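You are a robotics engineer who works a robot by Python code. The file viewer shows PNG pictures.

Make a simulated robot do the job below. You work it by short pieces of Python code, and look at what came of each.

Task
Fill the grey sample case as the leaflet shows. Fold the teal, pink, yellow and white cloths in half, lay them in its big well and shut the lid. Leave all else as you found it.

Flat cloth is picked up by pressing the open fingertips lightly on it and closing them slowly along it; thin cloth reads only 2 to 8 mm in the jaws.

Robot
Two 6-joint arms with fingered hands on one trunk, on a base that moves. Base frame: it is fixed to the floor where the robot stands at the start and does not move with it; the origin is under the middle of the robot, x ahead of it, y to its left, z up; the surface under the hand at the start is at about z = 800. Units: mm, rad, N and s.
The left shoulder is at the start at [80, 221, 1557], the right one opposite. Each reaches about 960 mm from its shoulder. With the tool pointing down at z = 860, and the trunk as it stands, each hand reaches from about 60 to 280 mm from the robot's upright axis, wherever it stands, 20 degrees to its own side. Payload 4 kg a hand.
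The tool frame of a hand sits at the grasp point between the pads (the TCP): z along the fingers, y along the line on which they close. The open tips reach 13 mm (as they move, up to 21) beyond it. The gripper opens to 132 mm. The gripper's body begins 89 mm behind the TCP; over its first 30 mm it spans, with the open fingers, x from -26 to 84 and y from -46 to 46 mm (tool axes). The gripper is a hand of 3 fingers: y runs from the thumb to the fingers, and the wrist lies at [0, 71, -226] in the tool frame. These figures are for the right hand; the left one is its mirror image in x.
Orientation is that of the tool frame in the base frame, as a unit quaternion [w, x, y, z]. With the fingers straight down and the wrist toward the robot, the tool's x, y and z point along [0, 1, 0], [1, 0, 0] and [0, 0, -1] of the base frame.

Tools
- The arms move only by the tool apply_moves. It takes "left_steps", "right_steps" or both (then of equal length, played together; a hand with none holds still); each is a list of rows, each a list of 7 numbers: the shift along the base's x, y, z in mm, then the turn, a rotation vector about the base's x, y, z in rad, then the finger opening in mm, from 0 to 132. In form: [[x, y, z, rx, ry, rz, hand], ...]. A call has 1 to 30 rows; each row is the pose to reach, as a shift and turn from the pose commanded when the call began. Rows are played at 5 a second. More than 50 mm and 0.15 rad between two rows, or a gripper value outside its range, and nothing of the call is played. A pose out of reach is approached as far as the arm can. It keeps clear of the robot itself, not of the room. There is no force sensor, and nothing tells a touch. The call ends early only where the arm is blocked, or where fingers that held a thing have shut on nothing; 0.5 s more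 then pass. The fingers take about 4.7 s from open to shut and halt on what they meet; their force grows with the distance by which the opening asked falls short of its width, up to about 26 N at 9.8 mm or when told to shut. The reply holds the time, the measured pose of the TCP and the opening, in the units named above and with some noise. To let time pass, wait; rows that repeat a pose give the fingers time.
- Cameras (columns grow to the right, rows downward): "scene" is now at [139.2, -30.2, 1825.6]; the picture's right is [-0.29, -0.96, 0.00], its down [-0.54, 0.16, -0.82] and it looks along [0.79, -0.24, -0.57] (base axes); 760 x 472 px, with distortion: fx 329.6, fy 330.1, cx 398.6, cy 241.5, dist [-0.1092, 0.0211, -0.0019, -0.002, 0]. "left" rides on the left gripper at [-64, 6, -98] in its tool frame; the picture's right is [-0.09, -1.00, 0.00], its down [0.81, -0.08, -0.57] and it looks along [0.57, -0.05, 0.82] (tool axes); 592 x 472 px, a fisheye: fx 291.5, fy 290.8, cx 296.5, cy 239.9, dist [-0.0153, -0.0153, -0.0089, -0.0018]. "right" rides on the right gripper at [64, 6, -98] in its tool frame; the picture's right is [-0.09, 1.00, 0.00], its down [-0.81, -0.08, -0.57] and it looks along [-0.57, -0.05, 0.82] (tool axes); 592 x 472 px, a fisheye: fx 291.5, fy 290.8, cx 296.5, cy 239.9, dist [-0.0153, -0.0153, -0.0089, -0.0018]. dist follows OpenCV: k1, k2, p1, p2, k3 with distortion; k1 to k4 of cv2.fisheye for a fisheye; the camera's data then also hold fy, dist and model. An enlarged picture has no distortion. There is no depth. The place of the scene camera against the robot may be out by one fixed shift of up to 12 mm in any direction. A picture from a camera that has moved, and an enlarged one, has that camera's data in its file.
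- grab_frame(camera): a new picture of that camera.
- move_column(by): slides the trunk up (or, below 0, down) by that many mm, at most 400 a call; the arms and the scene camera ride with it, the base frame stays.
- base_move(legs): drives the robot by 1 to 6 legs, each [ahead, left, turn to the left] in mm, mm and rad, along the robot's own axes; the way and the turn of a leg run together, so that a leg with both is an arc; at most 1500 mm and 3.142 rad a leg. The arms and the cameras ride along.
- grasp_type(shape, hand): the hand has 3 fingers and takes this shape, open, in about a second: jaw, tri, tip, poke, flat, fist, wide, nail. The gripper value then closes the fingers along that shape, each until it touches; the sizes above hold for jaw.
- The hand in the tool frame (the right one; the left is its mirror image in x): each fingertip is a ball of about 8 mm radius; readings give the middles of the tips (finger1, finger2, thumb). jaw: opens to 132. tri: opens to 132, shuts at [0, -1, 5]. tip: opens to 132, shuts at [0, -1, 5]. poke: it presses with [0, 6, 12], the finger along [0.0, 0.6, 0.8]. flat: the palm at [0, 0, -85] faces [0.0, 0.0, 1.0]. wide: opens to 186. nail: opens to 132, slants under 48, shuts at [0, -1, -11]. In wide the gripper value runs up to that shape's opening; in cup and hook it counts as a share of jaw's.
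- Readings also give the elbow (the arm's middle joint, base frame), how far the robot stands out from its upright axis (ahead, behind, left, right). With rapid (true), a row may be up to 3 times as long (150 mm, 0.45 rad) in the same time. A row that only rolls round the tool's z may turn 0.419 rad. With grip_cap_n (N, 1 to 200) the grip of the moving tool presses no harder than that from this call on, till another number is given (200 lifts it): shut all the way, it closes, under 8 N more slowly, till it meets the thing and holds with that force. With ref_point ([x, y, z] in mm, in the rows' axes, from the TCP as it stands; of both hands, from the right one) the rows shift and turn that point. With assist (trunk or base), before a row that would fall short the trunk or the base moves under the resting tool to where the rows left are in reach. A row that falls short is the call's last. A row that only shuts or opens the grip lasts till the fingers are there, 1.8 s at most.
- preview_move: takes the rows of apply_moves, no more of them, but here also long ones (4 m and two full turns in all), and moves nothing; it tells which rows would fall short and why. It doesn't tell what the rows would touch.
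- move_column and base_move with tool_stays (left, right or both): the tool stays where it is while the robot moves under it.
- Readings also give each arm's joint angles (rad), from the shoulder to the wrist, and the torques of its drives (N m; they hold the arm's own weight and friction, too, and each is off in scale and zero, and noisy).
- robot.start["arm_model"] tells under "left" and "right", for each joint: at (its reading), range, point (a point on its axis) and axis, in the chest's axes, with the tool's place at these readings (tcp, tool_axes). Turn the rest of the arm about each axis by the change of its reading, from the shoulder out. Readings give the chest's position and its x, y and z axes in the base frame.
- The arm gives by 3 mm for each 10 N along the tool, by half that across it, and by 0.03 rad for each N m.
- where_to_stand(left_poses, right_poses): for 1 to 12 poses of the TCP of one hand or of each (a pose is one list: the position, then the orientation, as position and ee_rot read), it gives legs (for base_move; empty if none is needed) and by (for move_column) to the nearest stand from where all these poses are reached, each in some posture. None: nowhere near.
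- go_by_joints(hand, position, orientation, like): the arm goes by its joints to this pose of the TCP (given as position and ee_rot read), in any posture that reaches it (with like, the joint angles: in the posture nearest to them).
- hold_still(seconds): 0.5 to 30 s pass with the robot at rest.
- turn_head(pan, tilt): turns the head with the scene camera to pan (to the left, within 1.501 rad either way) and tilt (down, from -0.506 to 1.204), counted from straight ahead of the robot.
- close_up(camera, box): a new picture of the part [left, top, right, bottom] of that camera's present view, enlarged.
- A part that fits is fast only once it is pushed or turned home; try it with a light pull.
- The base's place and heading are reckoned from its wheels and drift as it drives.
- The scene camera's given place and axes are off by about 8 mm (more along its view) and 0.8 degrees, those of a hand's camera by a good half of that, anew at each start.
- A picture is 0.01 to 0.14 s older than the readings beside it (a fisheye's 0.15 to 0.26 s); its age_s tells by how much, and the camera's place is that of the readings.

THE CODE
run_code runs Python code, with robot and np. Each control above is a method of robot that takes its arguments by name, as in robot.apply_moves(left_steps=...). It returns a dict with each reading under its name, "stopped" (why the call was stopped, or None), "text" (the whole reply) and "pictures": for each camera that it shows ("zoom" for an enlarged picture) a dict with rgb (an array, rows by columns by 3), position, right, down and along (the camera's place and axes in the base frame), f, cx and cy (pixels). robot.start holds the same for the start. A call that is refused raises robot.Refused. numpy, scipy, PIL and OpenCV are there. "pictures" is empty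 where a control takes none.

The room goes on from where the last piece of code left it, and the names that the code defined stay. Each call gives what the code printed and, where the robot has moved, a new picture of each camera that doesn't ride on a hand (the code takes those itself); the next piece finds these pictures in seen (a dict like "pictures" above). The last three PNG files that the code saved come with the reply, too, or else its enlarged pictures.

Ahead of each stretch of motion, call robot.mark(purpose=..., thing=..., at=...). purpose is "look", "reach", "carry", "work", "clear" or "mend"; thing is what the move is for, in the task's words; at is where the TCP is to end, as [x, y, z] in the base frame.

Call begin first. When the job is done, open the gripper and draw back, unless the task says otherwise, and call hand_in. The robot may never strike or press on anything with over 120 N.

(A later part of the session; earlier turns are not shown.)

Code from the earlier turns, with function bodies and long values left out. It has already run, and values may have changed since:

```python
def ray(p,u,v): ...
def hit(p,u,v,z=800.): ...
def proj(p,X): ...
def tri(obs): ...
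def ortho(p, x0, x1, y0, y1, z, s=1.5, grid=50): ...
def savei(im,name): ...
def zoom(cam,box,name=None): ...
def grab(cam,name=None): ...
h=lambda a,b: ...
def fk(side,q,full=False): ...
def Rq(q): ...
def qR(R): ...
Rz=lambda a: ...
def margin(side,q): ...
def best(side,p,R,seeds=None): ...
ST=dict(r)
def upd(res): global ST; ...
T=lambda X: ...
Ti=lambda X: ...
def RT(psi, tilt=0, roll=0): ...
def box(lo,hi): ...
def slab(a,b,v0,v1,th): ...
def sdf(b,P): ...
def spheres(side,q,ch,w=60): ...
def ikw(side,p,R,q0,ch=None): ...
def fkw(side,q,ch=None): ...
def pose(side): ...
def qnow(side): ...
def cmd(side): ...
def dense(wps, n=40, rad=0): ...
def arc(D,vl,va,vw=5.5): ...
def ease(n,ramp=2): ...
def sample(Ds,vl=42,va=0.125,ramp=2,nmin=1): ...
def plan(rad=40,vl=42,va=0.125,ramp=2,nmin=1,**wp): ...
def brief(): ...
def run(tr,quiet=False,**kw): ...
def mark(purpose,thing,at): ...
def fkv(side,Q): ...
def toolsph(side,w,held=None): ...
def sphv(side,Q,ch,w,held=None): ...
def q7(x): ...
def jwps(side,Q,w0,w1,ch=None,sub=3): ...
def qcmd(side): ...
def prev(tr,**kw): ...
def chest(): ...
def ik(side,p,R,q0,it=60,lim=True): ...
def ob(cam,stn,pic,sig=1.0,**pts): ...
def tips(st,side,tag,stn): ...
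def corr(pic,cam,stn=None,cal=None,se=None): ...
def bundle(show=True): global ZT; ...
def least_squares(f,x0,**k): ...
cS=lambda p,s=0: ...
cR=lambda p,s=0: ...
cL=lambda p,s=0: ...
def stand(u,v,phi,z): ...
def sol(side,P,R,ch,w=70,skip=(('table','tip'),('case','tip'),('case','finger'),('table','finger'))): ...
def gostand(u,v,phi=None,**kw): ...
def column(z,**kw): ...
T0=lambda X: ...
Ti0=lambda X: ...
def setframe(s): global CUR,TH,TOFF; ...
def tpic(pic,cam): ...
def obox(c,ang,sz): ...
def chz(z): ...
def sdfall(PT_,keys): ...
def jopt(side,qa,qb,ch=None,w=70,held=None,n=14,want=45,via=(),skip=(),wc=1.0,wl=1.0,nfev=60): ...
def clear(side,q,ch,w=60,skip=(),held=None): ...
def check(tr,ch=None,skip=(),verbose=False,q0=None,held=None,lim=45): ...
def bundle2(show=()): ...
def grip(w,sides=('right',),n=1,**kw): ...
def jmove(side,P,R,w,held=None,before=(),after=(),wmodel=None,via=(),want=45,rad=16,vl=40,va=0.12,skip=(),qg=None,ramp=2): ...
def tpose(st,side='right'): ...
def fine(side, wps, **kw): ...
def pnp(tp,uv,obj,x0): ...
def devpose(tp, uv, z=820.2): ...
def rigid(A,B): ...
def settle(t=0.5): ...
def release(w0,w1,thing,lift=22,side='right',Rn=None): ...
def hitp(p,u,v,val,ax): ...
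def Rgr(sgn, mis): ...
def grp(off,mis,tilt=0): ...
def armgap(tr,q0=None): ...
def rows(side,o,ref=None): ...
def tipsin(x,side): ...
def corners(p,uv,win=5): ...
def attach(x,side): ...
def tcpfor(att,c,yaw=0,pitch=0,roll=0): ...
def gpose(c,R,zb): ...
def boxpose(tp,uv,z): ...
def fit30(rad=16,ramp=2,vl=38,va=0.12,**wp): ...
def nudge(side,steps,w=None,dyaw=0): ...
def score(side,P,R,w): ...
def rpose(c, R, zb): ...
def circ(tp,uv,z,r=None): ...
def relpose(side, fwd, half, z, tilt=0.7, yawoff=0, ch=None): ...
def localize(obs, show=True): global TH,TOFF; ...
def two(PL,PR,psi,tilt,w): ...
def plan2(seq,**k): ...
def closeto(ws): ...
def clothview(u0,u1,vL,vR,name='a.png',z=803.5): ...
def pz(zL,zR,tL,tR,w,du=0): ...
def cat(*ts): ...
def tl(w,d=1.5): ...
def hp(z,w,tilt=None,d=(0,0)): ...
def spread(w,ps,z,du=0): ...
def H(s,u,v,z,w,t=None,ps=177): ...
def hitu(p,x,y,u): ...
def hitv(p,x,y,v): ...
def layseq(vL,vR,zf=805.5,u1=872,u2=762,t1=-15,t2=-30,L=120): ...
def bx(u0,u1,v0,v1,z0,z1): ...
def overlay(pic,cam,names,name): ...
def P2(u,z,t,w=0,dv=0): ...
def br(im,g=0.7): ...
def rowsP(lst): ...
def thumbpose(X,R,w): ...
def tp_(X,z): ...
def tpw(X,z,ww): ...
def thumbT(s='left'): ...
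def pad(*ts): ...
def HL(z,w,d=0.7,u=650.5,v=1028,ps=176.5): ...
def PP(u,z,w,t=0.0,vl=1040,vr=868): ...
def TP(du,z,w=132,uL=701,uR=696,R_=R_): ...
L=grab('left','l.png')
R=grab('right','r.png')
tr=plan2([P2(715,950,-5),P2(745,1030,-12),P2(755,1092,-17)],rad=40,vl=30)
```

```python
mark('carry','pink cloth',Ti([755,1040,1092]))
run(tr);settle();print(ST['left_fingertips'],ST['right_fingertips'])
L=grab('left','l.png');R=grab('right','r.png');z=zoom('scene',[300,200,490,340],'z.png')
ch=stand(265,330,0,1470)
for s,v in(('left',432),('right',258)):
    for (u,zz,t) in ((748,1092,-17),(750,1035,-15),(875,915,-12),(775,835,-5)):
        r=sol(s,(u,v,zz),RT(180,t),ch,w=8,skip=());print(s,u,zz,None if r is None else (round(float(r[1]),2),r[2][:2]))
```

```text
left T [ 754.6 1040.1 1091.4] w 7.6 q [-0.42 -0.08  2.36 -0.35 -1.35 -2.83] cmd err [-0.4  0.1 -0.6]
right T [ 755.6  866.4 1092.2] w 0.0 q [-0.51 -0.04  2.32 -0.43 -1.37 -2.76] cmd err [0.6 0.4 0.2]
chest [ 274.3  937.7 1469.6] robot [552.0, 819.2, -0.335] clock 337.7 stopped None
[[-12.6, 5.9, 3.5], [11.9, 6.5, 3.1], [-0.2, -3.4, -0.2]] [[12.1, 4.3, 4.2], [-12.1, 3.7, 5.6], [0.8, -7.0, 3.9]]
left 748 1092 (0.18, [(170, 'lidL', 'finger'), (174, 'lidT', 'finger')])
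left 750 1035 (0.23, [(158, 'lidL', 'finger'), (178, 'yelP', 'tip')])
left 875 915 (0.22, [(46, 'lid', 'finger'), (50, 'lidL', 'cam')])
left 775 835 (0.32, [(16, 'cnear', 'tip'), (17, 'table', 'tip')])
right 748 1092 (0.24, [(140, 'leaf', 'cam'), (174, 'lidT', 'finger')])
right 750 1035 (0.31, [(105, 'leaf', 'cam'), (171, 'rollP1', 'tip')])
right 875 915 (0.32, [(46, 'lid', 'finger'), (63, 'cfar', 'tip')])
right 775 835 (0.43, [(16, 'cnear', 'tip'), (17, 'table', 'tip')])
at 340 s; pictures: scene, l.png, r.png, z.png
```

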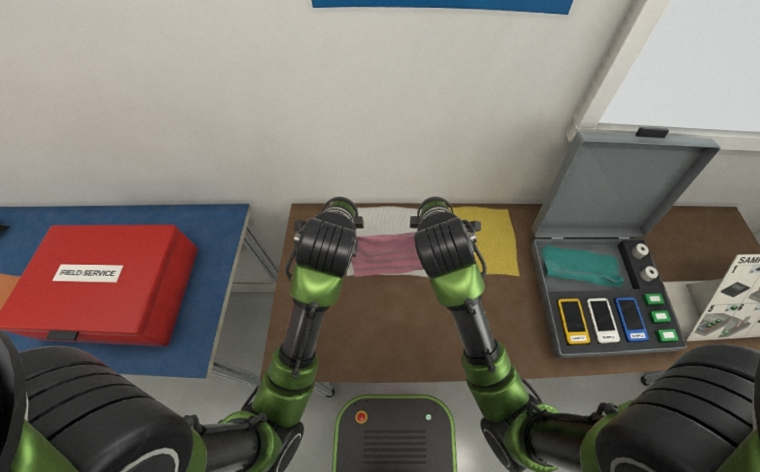

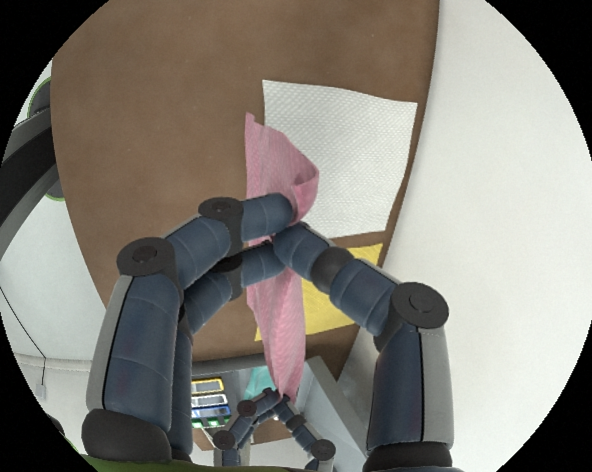

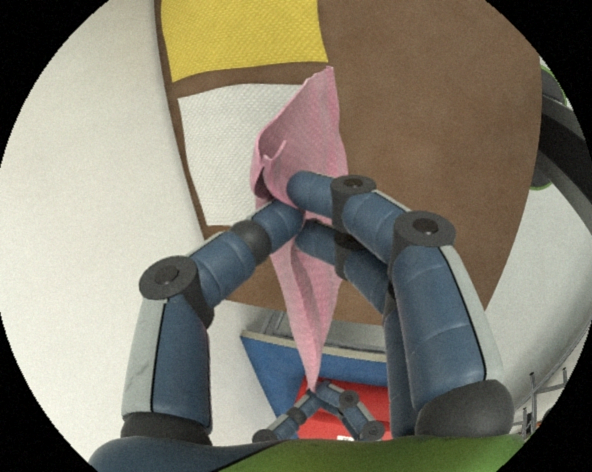

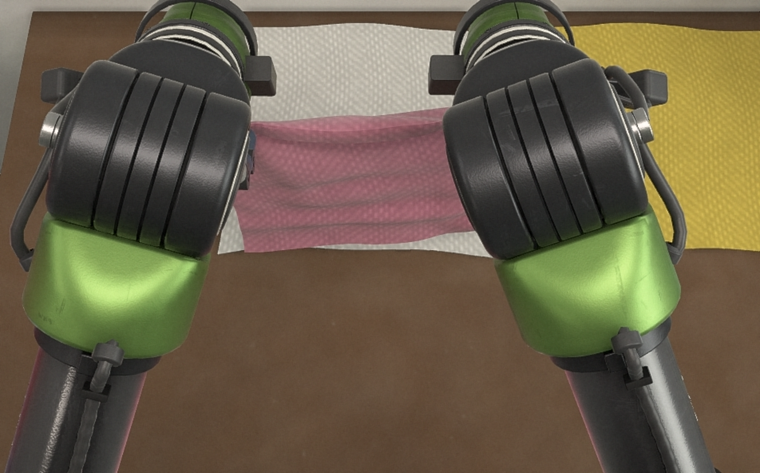

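```python
zt=tpic(z,'scene');Lt=tpic(L,'left');Rt=tpic(R,'right')
print('BL',tri([(zt,245,253),(Lt,247,113)]))
for x,y in ((245,253),(300,248),(350,245),(400,240),(440,233),(470,231)): print((x,y),[hitu(zt,x,y,u).round(0) for u in (755,765,775)])
for x,y in ((333,67),(347,165),(340,275)): print('R',[hit(Rt,x,y,zz).round(0) for zz in (860,880,900,920)])
for x,y in ((247,113),(246,180),(247,245),(248,305)): print('L',[hit(Lt,x,y,zz).round(0) for zz in (860,880,900,920)])
a=zoom('left',[210,95,350,235],'zl.png');b=zoom('right',[220,55,380,215],'zr.png');c=zoom('left',[215,240,335,410],'zl2.png')
```

```text
BL (array([ 768.44, 1051.47,  866.2 ]), [1.550542735339593, 1.5505427353397463])
(245, 253) [array([ 755., 1049.,  893.]), array([ 765., 1052.,  871.]), array([ 775., 1055.,  849.])]
(300, 248) [array([ 755., 1003.,  903.]), array([ 765., 1005.,  881.]), array([ 775., 1007.,  860.])]
(350, 245) [array([755., 963., 909.]), array([765., 964., 887.]), array([775., 964., 866.])]
(400, 240) [array([755., 923., 918.]), array([765., 923., 897.]), array([775., 922., 876.])]
(440, 233) [array([755., 892., 932.]), array([765., 891., 911.]), array([775., 889., 890.])]
(470, 231) [array([755., 868., 935.]), array([765., 867., 915.]), array([775., 865., 894.])]
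R [array([779., 811., 860.]), array([776., 811., 880.]), array([772., 810., 900.]), array([769., 810., 920.])]
R [array([769., 929., 860.]), array([766., 921., 880.]), array([763., 914., 900.]), array([760., 906., 920.])]
R [array([ 779., 1106.,  860.]), array([ 775., 1087.,  880.]), array([ 772., 1069.,  900.]), array([ 769., 1051.,  920.])]
L [array([ 770., 1049.,  860.]), array([ 768., 1053.,  880.]), array([ 765., 1056.,  900.]), array([ 762., 1060.,  920.])]
L [array([772., 966., 860.]), array([769., 975., 880.]), array([766., 984., 900.]), array([763., 992., 920.])]
L [array([774., 869., 860.]), array([771., 883., 880.]), array([768., 898., 900.]), array([765., 913., 920.])]
L [array([774., 745., 860.]), array([771., 768., 880.]), array([768., 790., 900.]), array([765., 812., 920.])]
at 340 s; pictures: zl.png, zr.png, zl2.png
```

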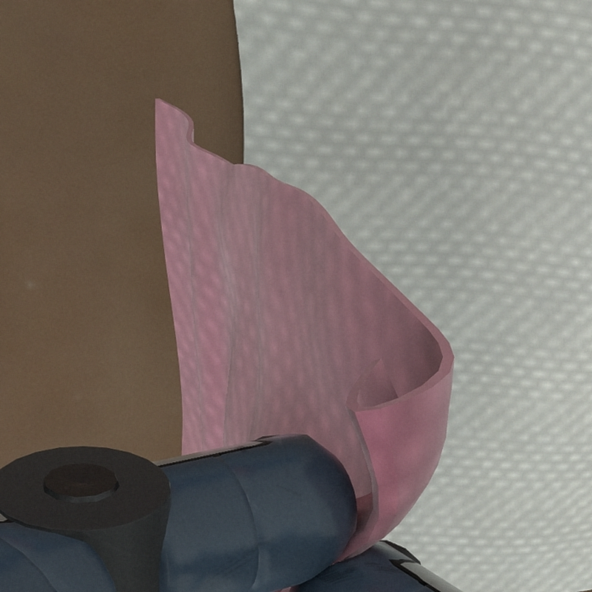

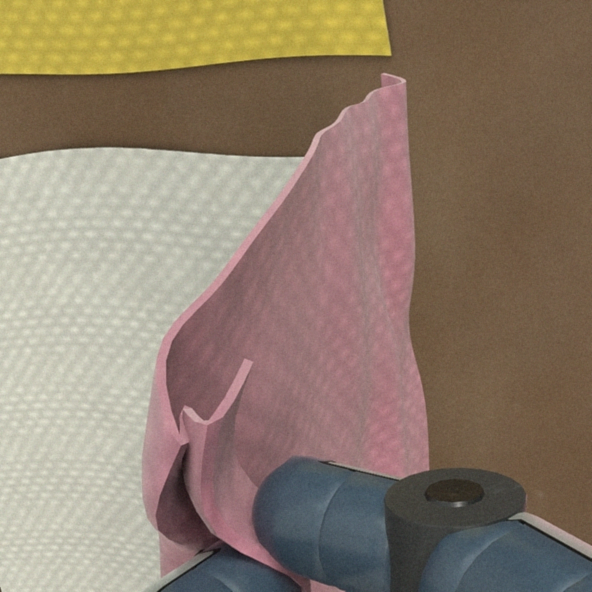

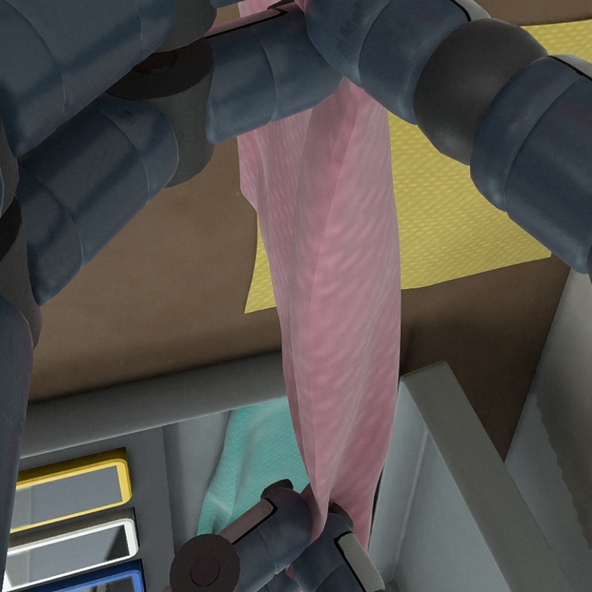

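```python
def PA(ul,zl,ur,zr,t,w=0,vl=1039,vr=867): return two((ul,vl,zl),(ur,vr,zr),180,t,w)
tr=plan2([PA(764,1045,764,1016,-15),PA(744,1022,744,993,-14),PA(640,915,640,886,-12),PA(592,862,594,838,-12),PA(566,835,585,826,-12),PA(545,823,574,822,-12)],rad=20,vl=24)
check(tr,lim=30);armgap(tr);print(len(tr['left']))
mark('mend','pink cloth',Ti([545,1039,823]))
run(tr);settle()
L=grab('left','l.png');R=grab('right','r.png')
savei(np.hstack([ortho(tpic(L,'left'),490,810,950,1110,805,s=3,grid=20),ortho(tpic(R,'right'),490,810,800,960,805,s=3,grid=20)]),'a.png')
```

```text
left 17 rows; ikerr 0.000 margin 0.19 maxdq 0.12 q [-1.01 -0.61  1.97 -0.91 -1.   -1.75] {'table': (5, 'tip', 16)}
right 17 rows; ikerr 0.000 margin 0.25 maxdq 0.10 q [-0.96 -0.51  1.91 -0.88 -1.   -1.83] {'table': (4, 'tip', 16)}
arm gap (44, 2, 'wrist', 'wrist')
17
left T [ 544.7 1039.4  822.9] w 7.6 q [-1.   -0.61  1.96 -0.92 -0.99 -1.75] cmd err [-0.3  0.4 -0.1]
right T [573.6 867.3 822.3] w 0.0 q [-0.96 -0.5   1.91 -0.89 -0.99 -1.82] cmd err [-0.4  0.3  0.3]
chest [ 272.6  937.8 1469.6] robot [552.0, 819.2, -0.335] clock 344.2 stopped None
at 345 s; pictures: scene, l.png, r.png, a.png
```

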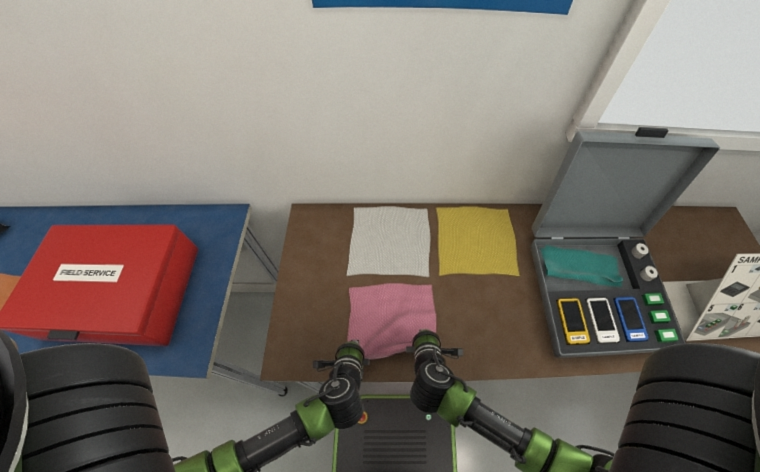

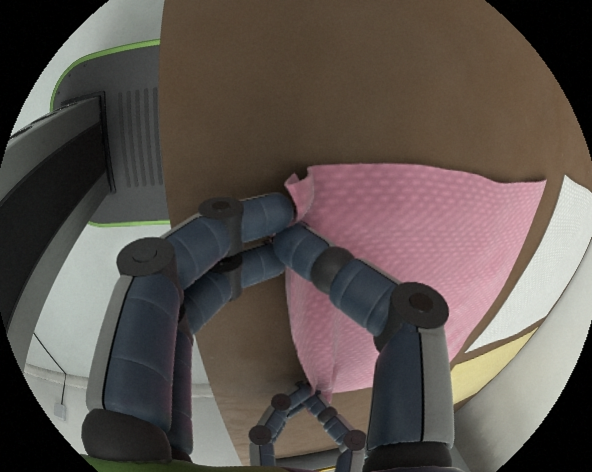

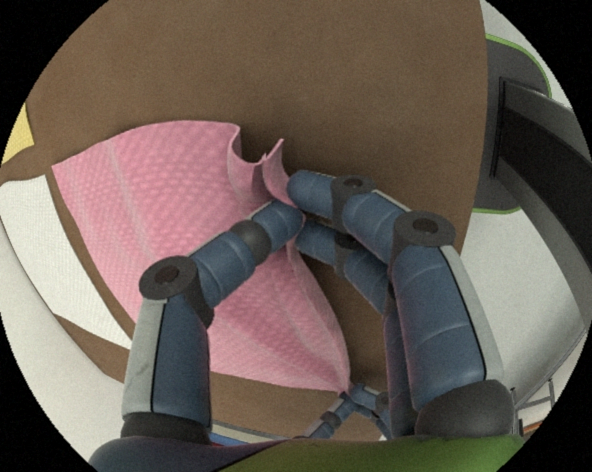

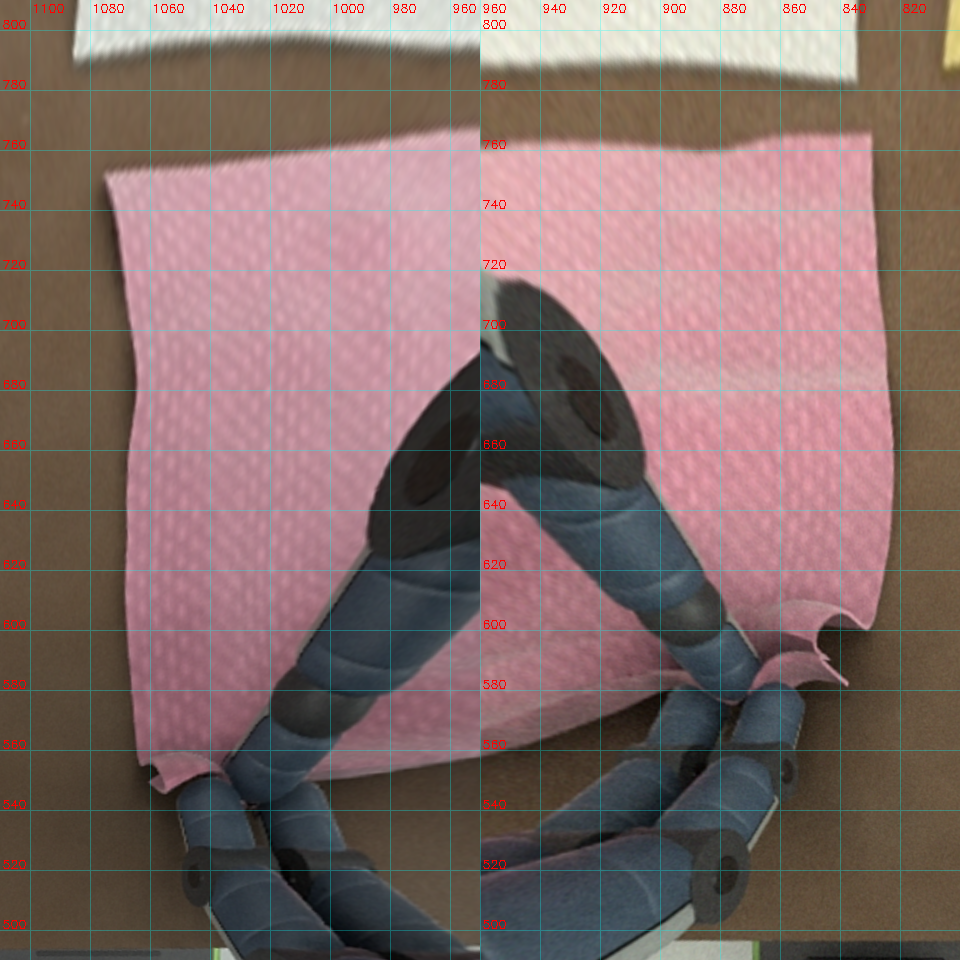

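```python
mark('mend','pink cloth',Ti([617,1034,850]))
seq=[PA(540,823,569,822,-11,12),PA(534,824,562,823,-10,18),PA(527,826,552,824,-9,24),PA(519,829,540,826,-8,30),PA(514,836,530,830,-7,35),PA(517,850,528,842,-6,38),PA(535,864,542,860,-4,38),PA(565,870,572,870,-2,38),PA(595,866,603,866,0,38,1036,864),PA(612,858,623,858,0.7,38,1034,862),PA(617,850,628,850,0.7,38,1034,862)]
tr=rowsP(seq);check(tr,lim=20);armgap(tr)
run(tr);settle()
L=grab('left','l.png');R=grab('right','r.png')
savei(np.hstack([ortho(tpic(L,'left'),490,810,950,1110,804.5,s=3,grid=20),ortho(tpic(R,'right'),490,810,800,960,804.5,s=3,grid=20)]),'a.png')
```

```text
left 11 rows; ikerr 0.000 margin 0.43 maxdq 0.21 q [-0.56 -0.4   1.99 -0.41 -1.03 -2.46] {'table': (4, 'tip', 0)}
right 11 rows; ikerr 0.000 margin 0.48 maxdq 0.19 q [-0.61 -0.34  1.95 -0.43 -1.06 -2.42] {'table': (3, 'tip', 0)}
arm gap (44, 4, 'wrist', 'wrist')
left T [ 616.6 1034.5  850.3] w 37.4 q [-0.56 -0.4   1.99 -0.41 -1.02 -2.46] cmd err [-0.4  0.5  0.3]
right T [627.7 862.3 850.2] w 37.8 q [-0.61 -0.34  1.95 -0.43 -1.06 -2.42] cmd err [-0.3  0.3  0.2]
chest [ 272.9  937.7 1469.6] robot [552.0, 819.2, -0.335] clock 347.5 stopped None
at 348 s; pictures: scene, l.png, r.png, a.png
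```

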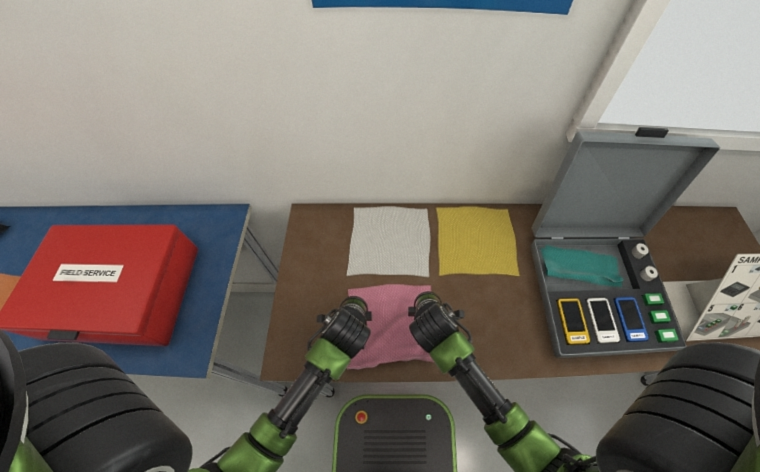

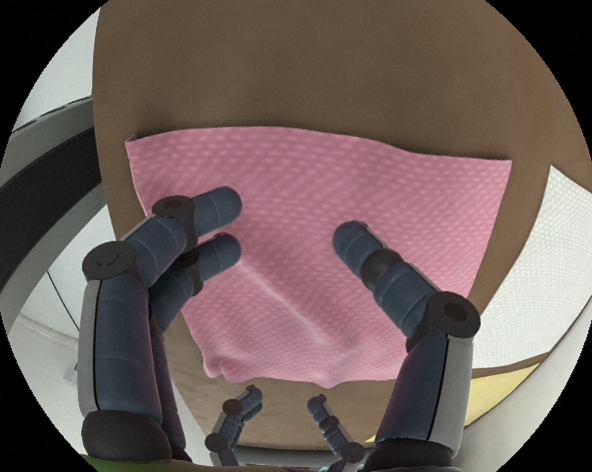

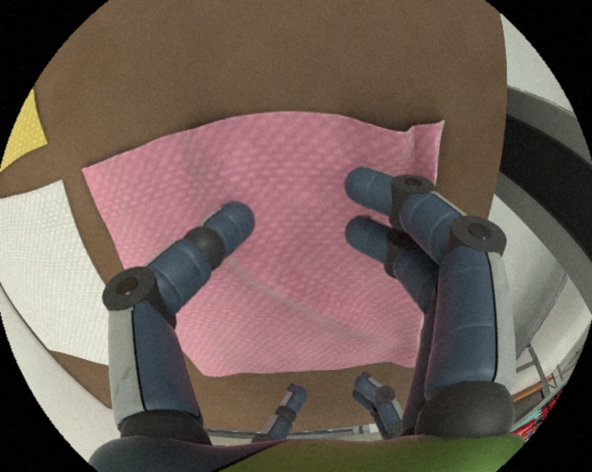

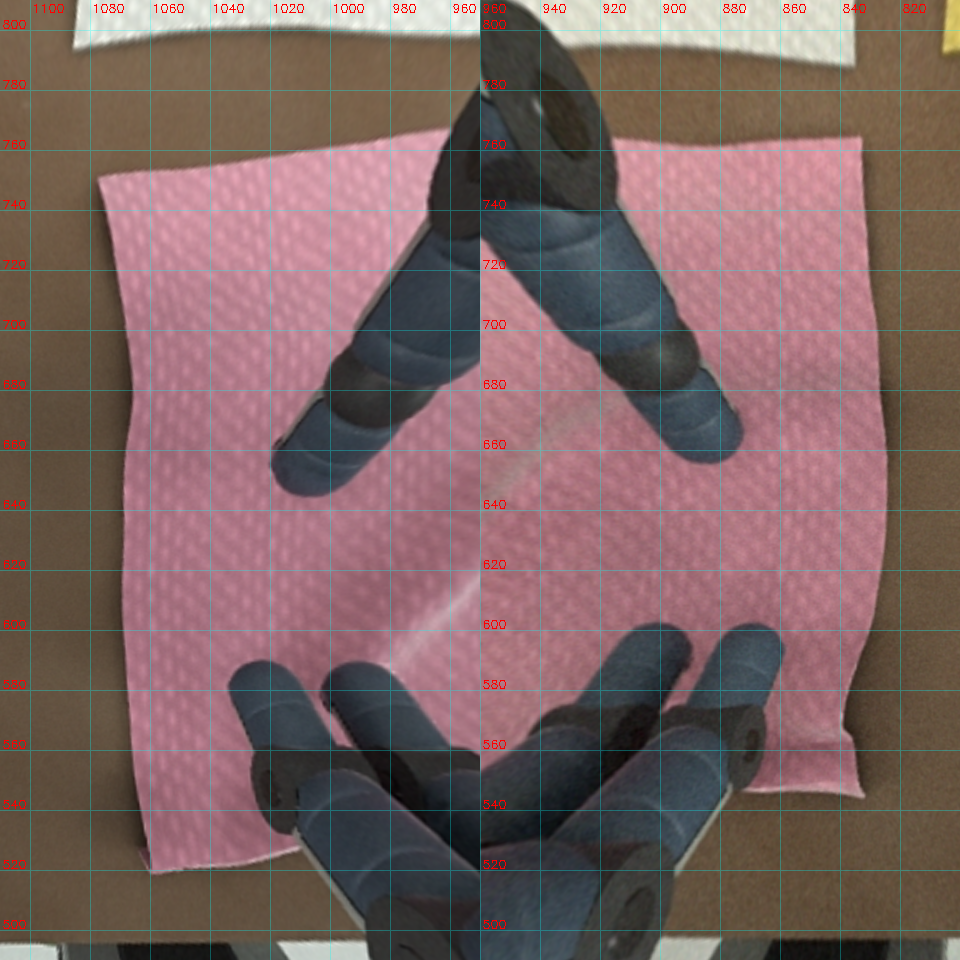

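```python
mark('reach','pink cloth',Ti([622,1034,813]))
HP={'left':[622.5,1034.0,182.0],'right':[632.0,862.0,182.0]}
tr=cat(hp(843,34,1.0,(-3,0)),hp(832,30,1.0,(-1,0)),hp(821,28,1.0),hp(815,28,1.0),hp(812.6,28,1.0),hp(812.6,28,1.0),*[hp(812.6,w,tl(w,0.8)) for w in (24.5,21,17.5,14)])
run(tr);settle();print(ST['left_fingertips'],ST['right_fingertips'])
L=grab('left','l.png');R=grab('right','r.png')
savei(np.hstack([ortho(tpic(L,'left'),490,810,950,1110,804.5,s=3,grid=20),ortho(tpic(R,'right'),490,810,800,960,804.5,s=3,grid=20)]),'a.png')
```

```text
left T [ 621.7 1033.8  813. ] w 7.6 q [-0.56 -0.36  1.85 -0.45 -0.95 -2.39] cmd err [-0.8 -0.2  0.4]
right T [631.8 862.6 814.4] w 13.3 q [-0.59 -0.32  1.82 -0.42 -0.95 -2.44] cmd err [-0.2  0.6  1.8]
chest [ 272.8  937.7 1469.7] robot [552.0, 819.2, -0.335] clock 350.6 stopped None
[[-11.5, 7.5, 4.3], [12.0, 8.4, 4.3], [-0.3, -9.8, 3.2]] [[11.3, 14.7, 4.6], [-12.1, 14.6, 4.7], [-0.6, -14.6, 3.1]]
at 351 s; pictures: scene, l.png, r.png, a.png
```

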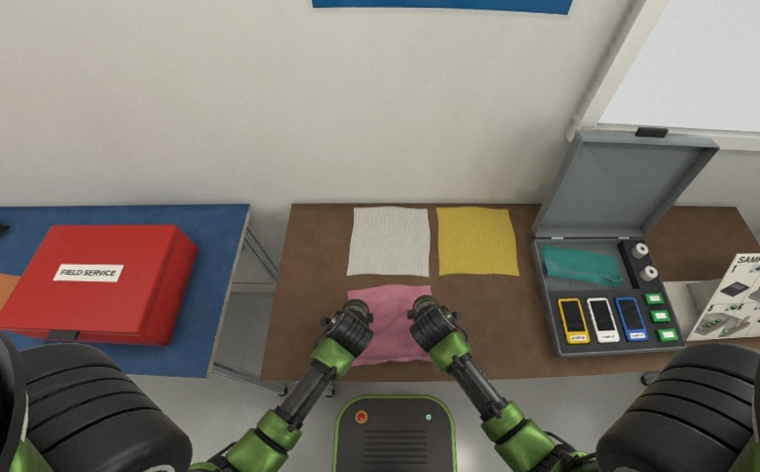

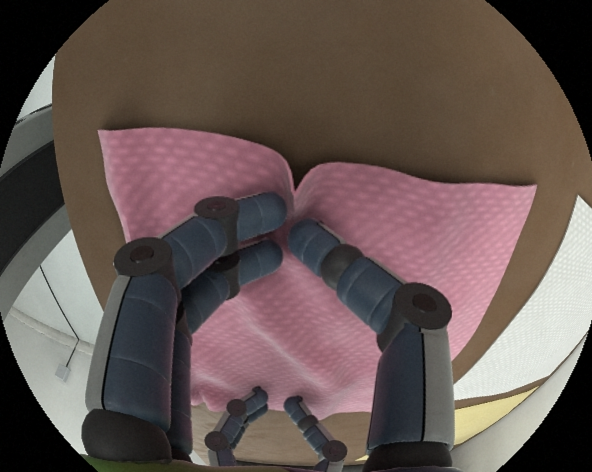

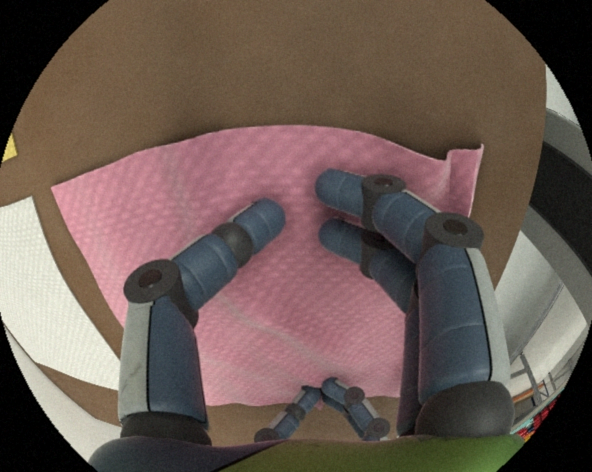

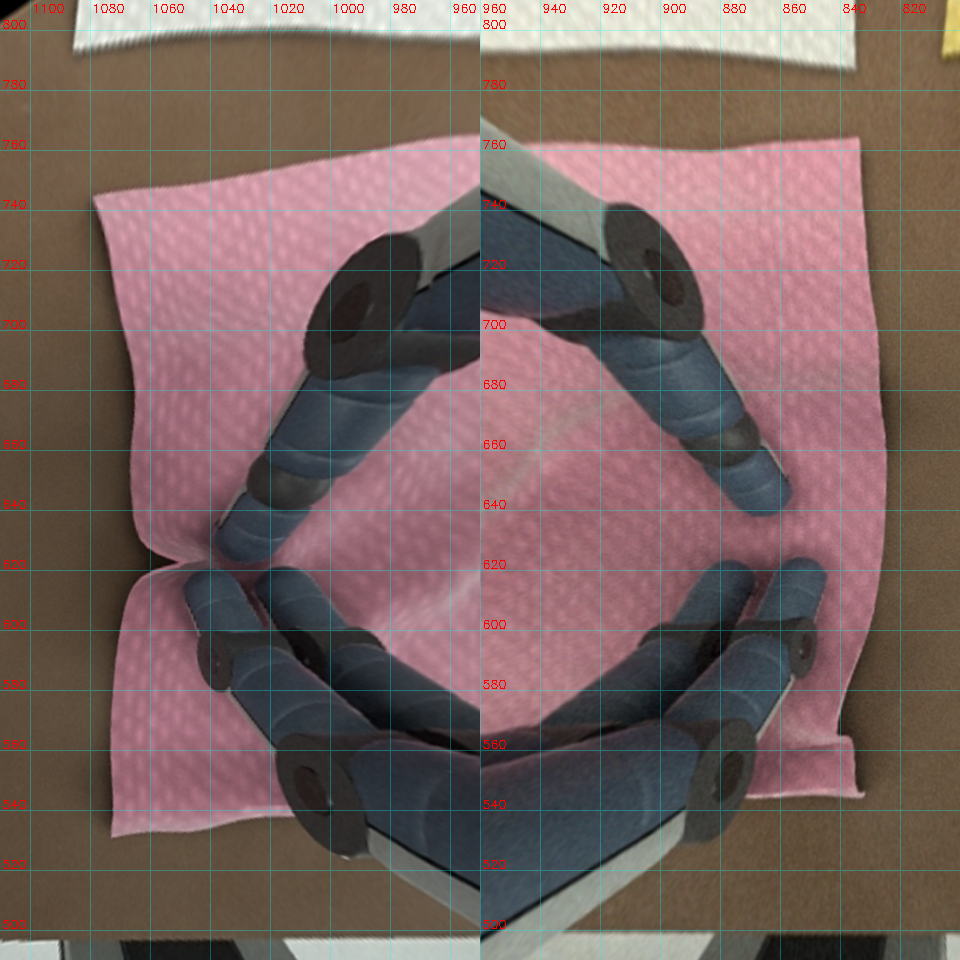

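```python
mark('mend','pink cloth',Ti([631,859,813]))
HP['right']=[631.0,859.0,182.0]
def hp2(zl,wl,zr,wr,d=0.8):
    a=hp((zl,zr),(wl,wr),tl(wr,d));a['left']=[(a['left'][0][0],RT(HP['left'][2],1.5),float(wl))];return a
tr=cat(hp2(812.4,0,820,14),hp2(812.4,0,825,20),hp2(812.4,0,826,26),hp2(812.4,0,826,32),hp2(812.6,0,824,37),hp2(813,0,820,40),hp2(813.5,0,815,40),hp2(814,0,812.5,40),hp2(814,0,812.5,40),
       *[hp2(814,0,812.5,w) for w in (36.5,33,29.5,26,22.5,19)])
run(tr);settle();print(ST['left_fingertips'],ST['right_fingertips'])
L=grab('left','l.png');R=grab('right','r.png')
savei(np.hstack([ortho(tpic(L,'left'),490,810,950,1110,804.5,s=3,grid=20),ortho(tpic(R,'right'),490,810,800,960,804.5,s=3,grid=20)]),'a.png')
```

```text
left T [ 621.9 1033.9  814.2] w 0.0 q [-0.56 -0.36  1.86 -0.45 -0.95 -2.39] cmd err [-0.6 -0.1  0.2]
right T [630.7 859.1 812.8] w 15.8 q [-0.59 -0.33  1.83 -0.42 -0.94 -2.44] cmd err [-0.3  0.1  0.3]
chest [ 273.3  937.6 1469.5] robot [552.0, 819.2, -0.335] clock 355.3 stopped None
[[-12.0, 2.1, 2.6], [11.6, 1.8, 2.7], [0.5, 0.6, -1.1]] [[12.2, 11.9, 4.4], [-12.0, 12.0, 4.6], [0.4, -13.7, 2.8]]
at 356 s; pictures: scene, l.png, r.png, a.png
```

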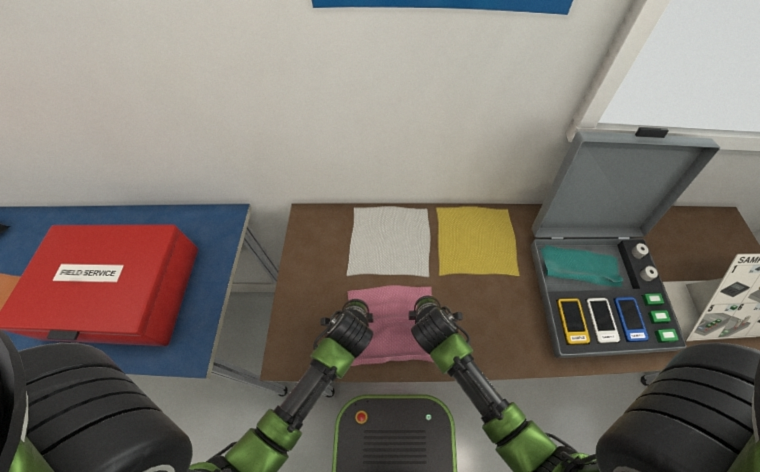

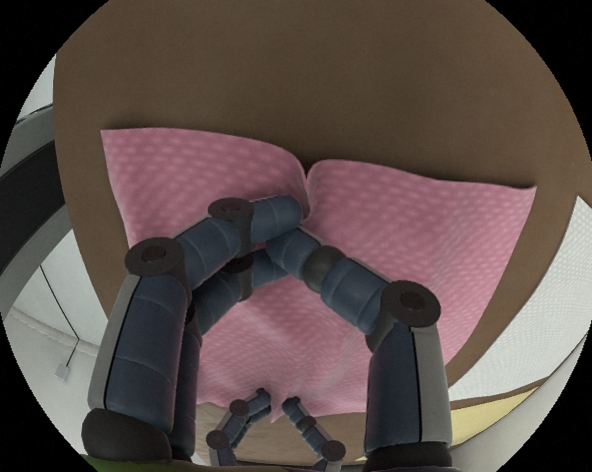

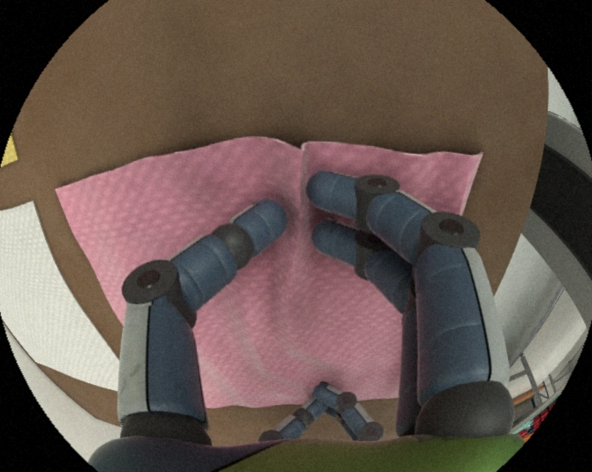

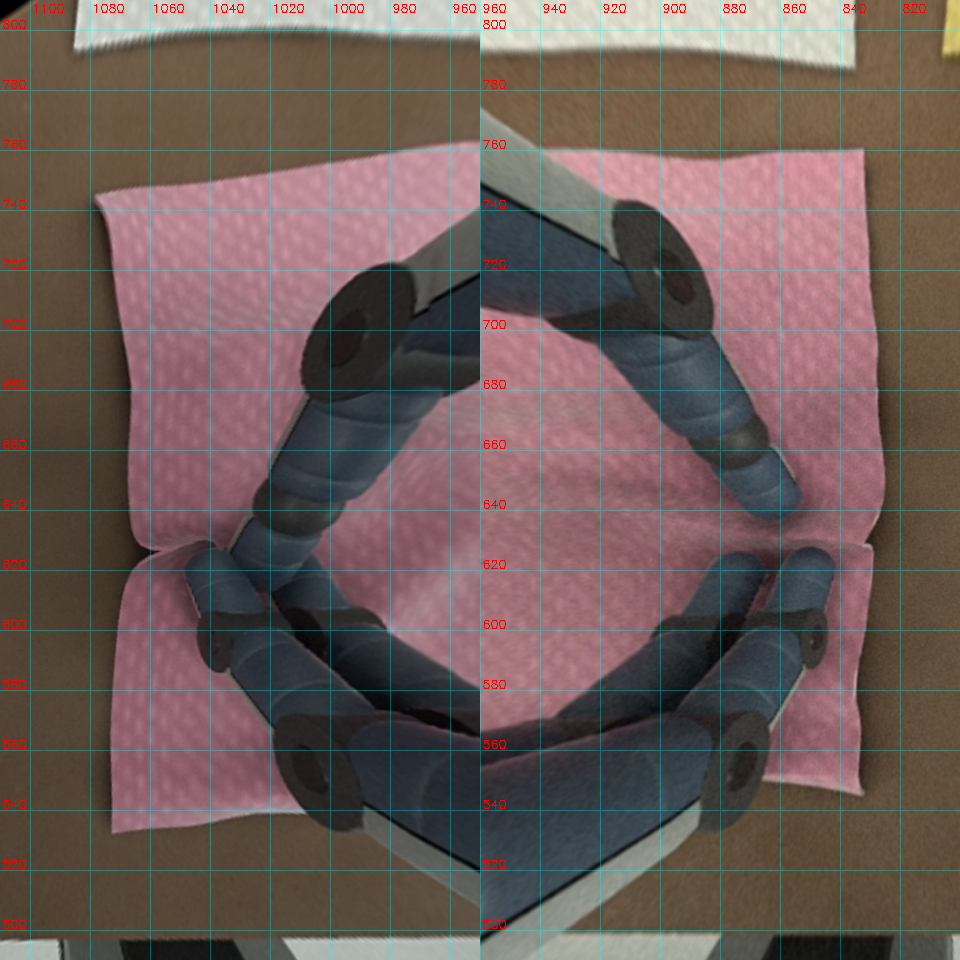

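```python
a=zoom('left',[200,140,380,320],'zl.png');e=zoom('right',[260,350,380,440],'zr2.png');b=zoom('left',[220,350,330,440],'zl2.png')
```

```text
at 356 s; pictures: zl.png, zr2.png, zl2.png
```

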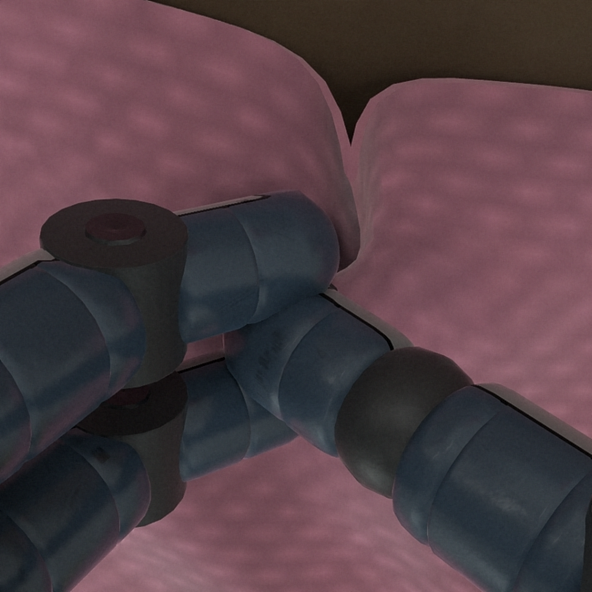

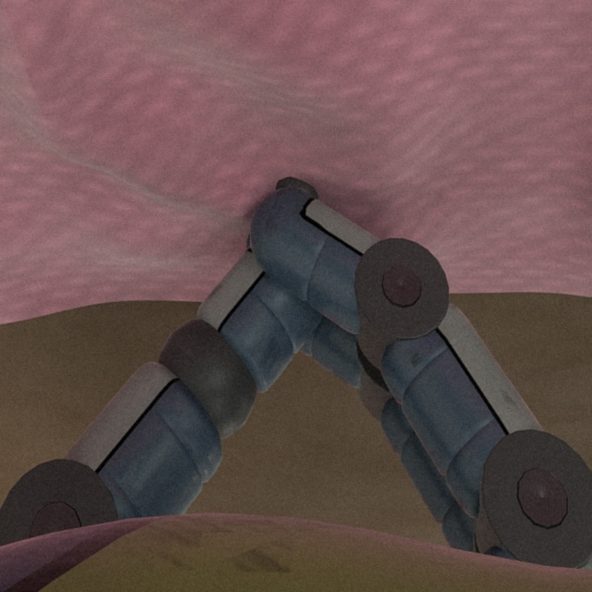

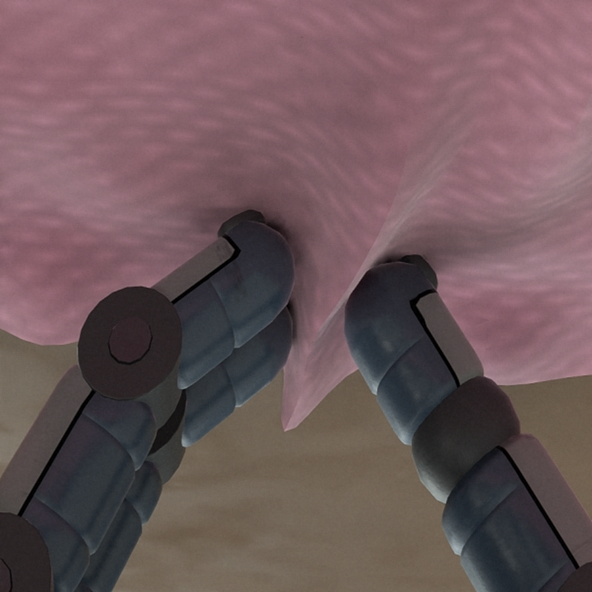

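```python
mark('mend','pink cloth',Ti([625,1046,813]))
def HLL(u,v,z,w,t=None): return (Ti([u,v,z]),RT(181,tl(w,0.8) if t is None else t),float(w))
def HRR(z,w): return (Ti([631,859,z]),RT(182,1.4),float(w))
l=[HLL(622.5,1034,820,12,1.5),HLL(623,1034,826,18),HLL(624,1035,829,24),HLL(625,1039,830,30),HLL(625,1044,828,35),HLL(625,1046,822,38),HLL(625,1046,815,38),HLL(625,1046,812.5,38),HLL(625,1046,812.5,38)]+[HLL(625,1046,812.5,w) for w in (34.5,31,27.5,24,20.5,17)]
r=[HRR(812.3,15),HRR(812.1,0)]+[HRR(812.0,0)]*(len(l)-2)
run({'left':l,'right':r});settle();print(ST['left_fingertips'],ST['right_fingertips'])
L=grab('left','l.png');R=grab('right','r.png')
savei(np.hstack([ortho(tpic(L,'left'),490,810,950,1110,804.5,s=3,grid=20),ortho(tpic(R,'right'),490,810,800,960,804.5,s=3,grid=20)]),'a.png')
```

```text
left T [ 624.  1046.   813.7] w 14.0 q [-0.5  -0.38  1.86 -0.41 -0.92 -2.47] cmd err [-1.   0.   1.2]
right T [629.3 859.5 814.5] w 0.0 q [-0.58 -0.33  1.83 -0.41 -0.95 -2.45] cmd err [-1.7  0.5  2.5]
chest [ 272.1  937.9 1469.6] robot [552.0, 819.2, -0.335] clock 359.6 stopped None
[[-12.5, 12.9, 3.9], [11.0, 12.1, 3.8], [-0.5, -12.3, 2.0]] [[11.2, 6.0, 3.7], [-11.0, 6.1, 5.8], [-0.6, -4.7, 3.7]]
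at 360 s; pictures: scene, l.png, r.png, a.png
```

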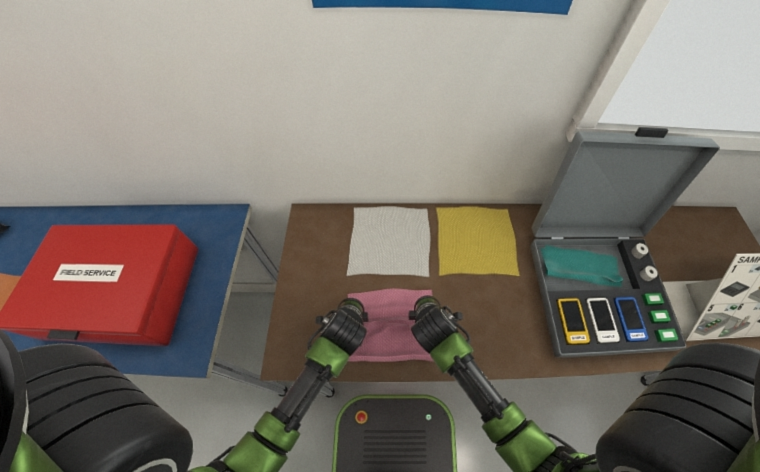

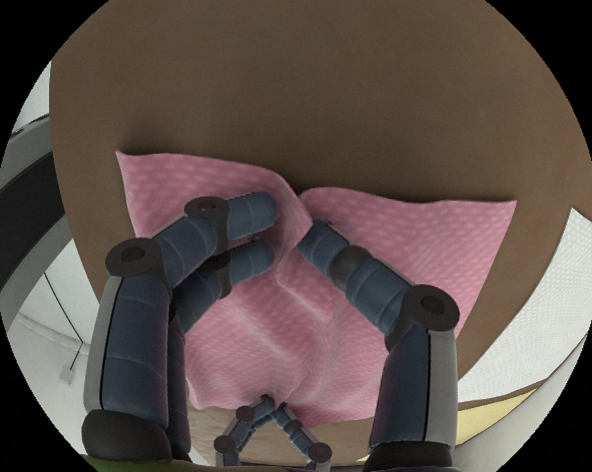

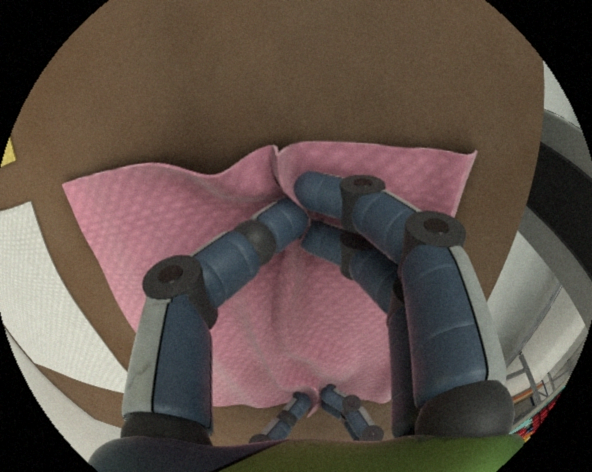

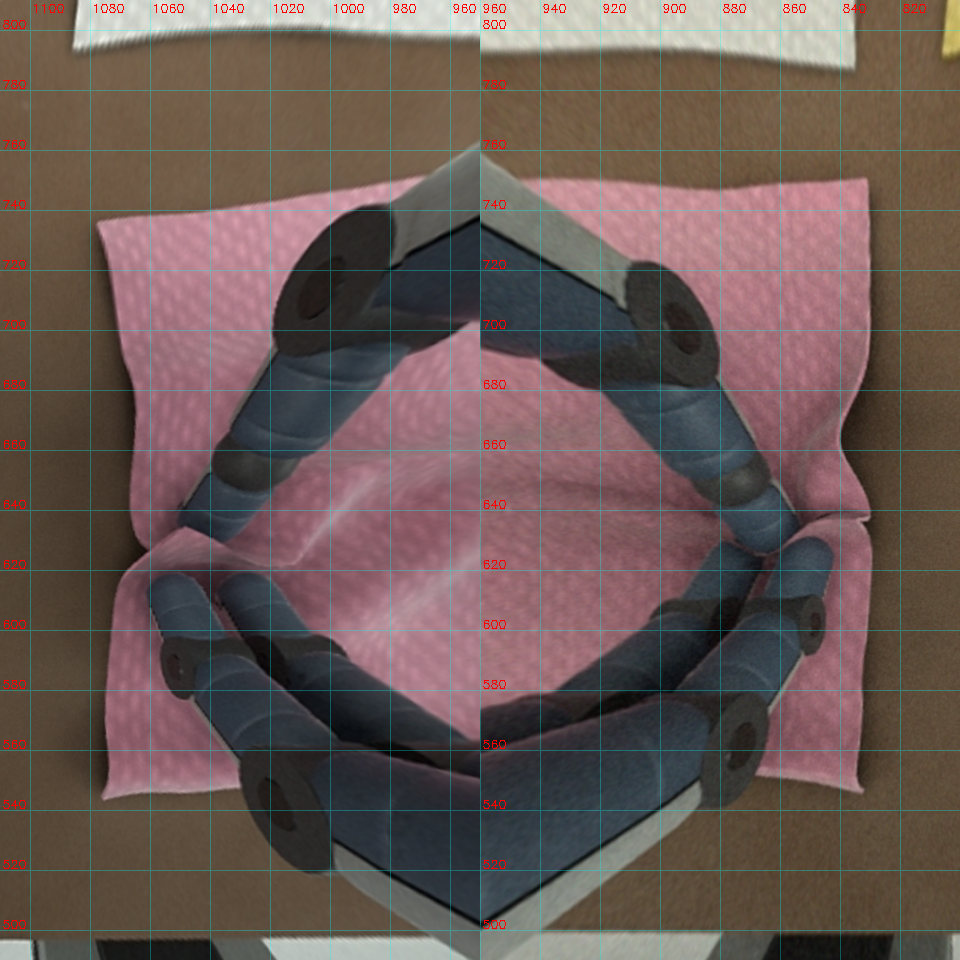

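```python
mark('work','pink cloth',Ti([628,1046,862]))
l=[HLL(625,1046,812.5,0,1.5)]*3+[HLL(625,1046,z,0,1.5) for z in (817,826,839,853,864)]
r=[HRR(812.5,0)]*3+[HRR(z,0) for z in (817,826,839,853,864)]
run({'left':l,'right':r});settle();print(ST['left_fingertips'],ST['right_fingertips'])
L=grab('left','l.png');R=grab('right','r.png')
```

```text
left T [ 624.3 1046.3  863.8] w 7.2 q [-0.5  -0.39  2.02 -0.37 -1.05 -2.53] cmd err [-0.7  0.3 -0.2]
right T [630.8 859.1 864. ] w 0.0 q [-0.58 -0.34  1.99 -0.38 -1.08 -2.51] cmd err [-0.2  0.1  0. ]
chest [ 273.1  937.8 1469.6] robot [552.0, 819.2, -0.335] clock 362.3 stopped None
[[-11.9, 5.8, 3.3], [11.8, 6.1, 3.3], [-0.2, -5.5, -0.5]] [[11.2, 6.0, 3.7], [-11.0, 6.1, 5.8], [-0.5, -5.3, 2.8]]
at 364 s; pictures: scene, l.png, r.png
```

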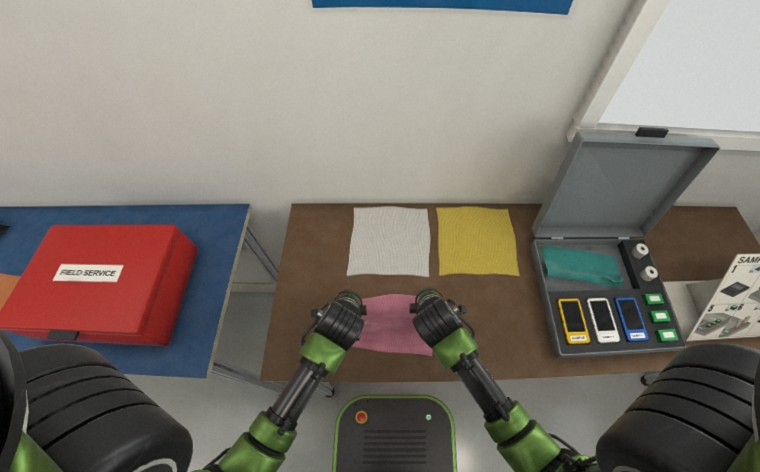

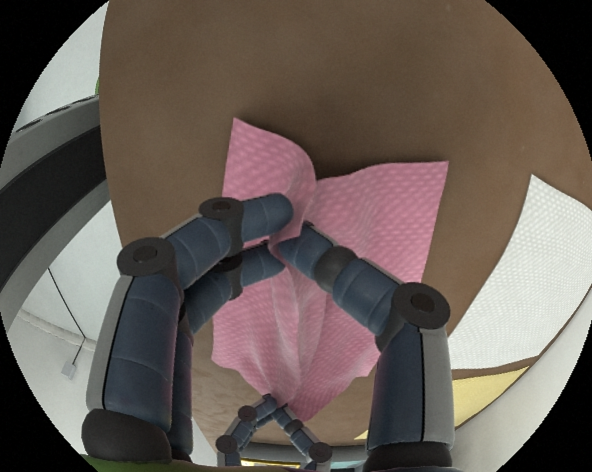

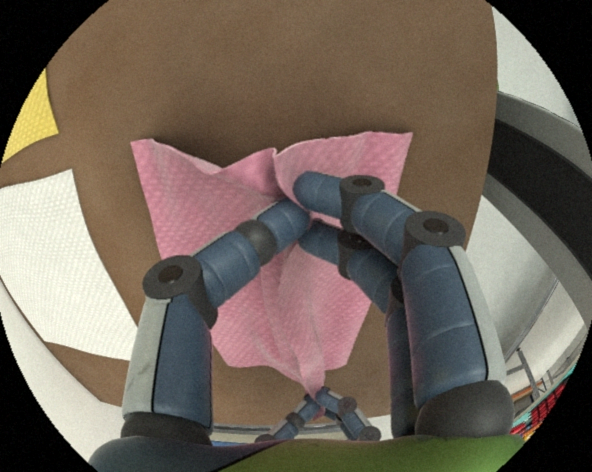

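```python
mark('work','pink cloth',Ti([700,1047,1000]))
tr=plan2([two((628,1047,915),(630,858,915),181,0,0),two((645,1047,965),(645,858,965),180,-5,0),two((700,1047,1000),(700,858,1000),180,-10,0)],rad=30,vl=28)
check(tr);armgap(tr)
run(tr);settle();print(ST['left_fingertips'],ST['right_fingertips'])
L=grab('left','l.png');R=grab('right','r.png');z=zoom('scene',[300,230,490,360],'z.png')
```

```text
left 8 rows; ikerr 0.000 margin 0.28 maxdq 0.07 q [-0.44 -0.27  2.28 -0.35 -1.22 -2.72] {}
right 8 rows; ikerr 0.000 margin 0.31 maxdq 0.08 q [-0.53 -0.23  2.25 -0.42 -1.26 -2.64] {}
arm gap (60, 0, 'wrist', 'wrist')
left T [ 700.1 1047.2 1000.3] w 6.1 q [-0.44 -0.27  2.28 -0.35 -1.21 -2.72] cmd err [0.1 0.2 0.3]
right T [ 700.4  858.  1000.3] w 0.0 q [-0.53 -0.23  2.25 -0.42 -1.25 -2.64] cmd err [ 0.4 -0.   0.3]
chest [ 273.7  937.7 1469.6] robot [552.0, 819.2, -0.335] clock 366.5 stopped None
[[-11.9, 5.8, 3.3], [11.8, 6.1, 3.3], [-1.0, -5.6, -0.7]] [[11.2, 6.0, 3.7], [-11.0, 6.1, 5.8], [0.2, -4.0, 2.8]]
at 369 s; pictures: scene, l.png, r.png, z.png
```

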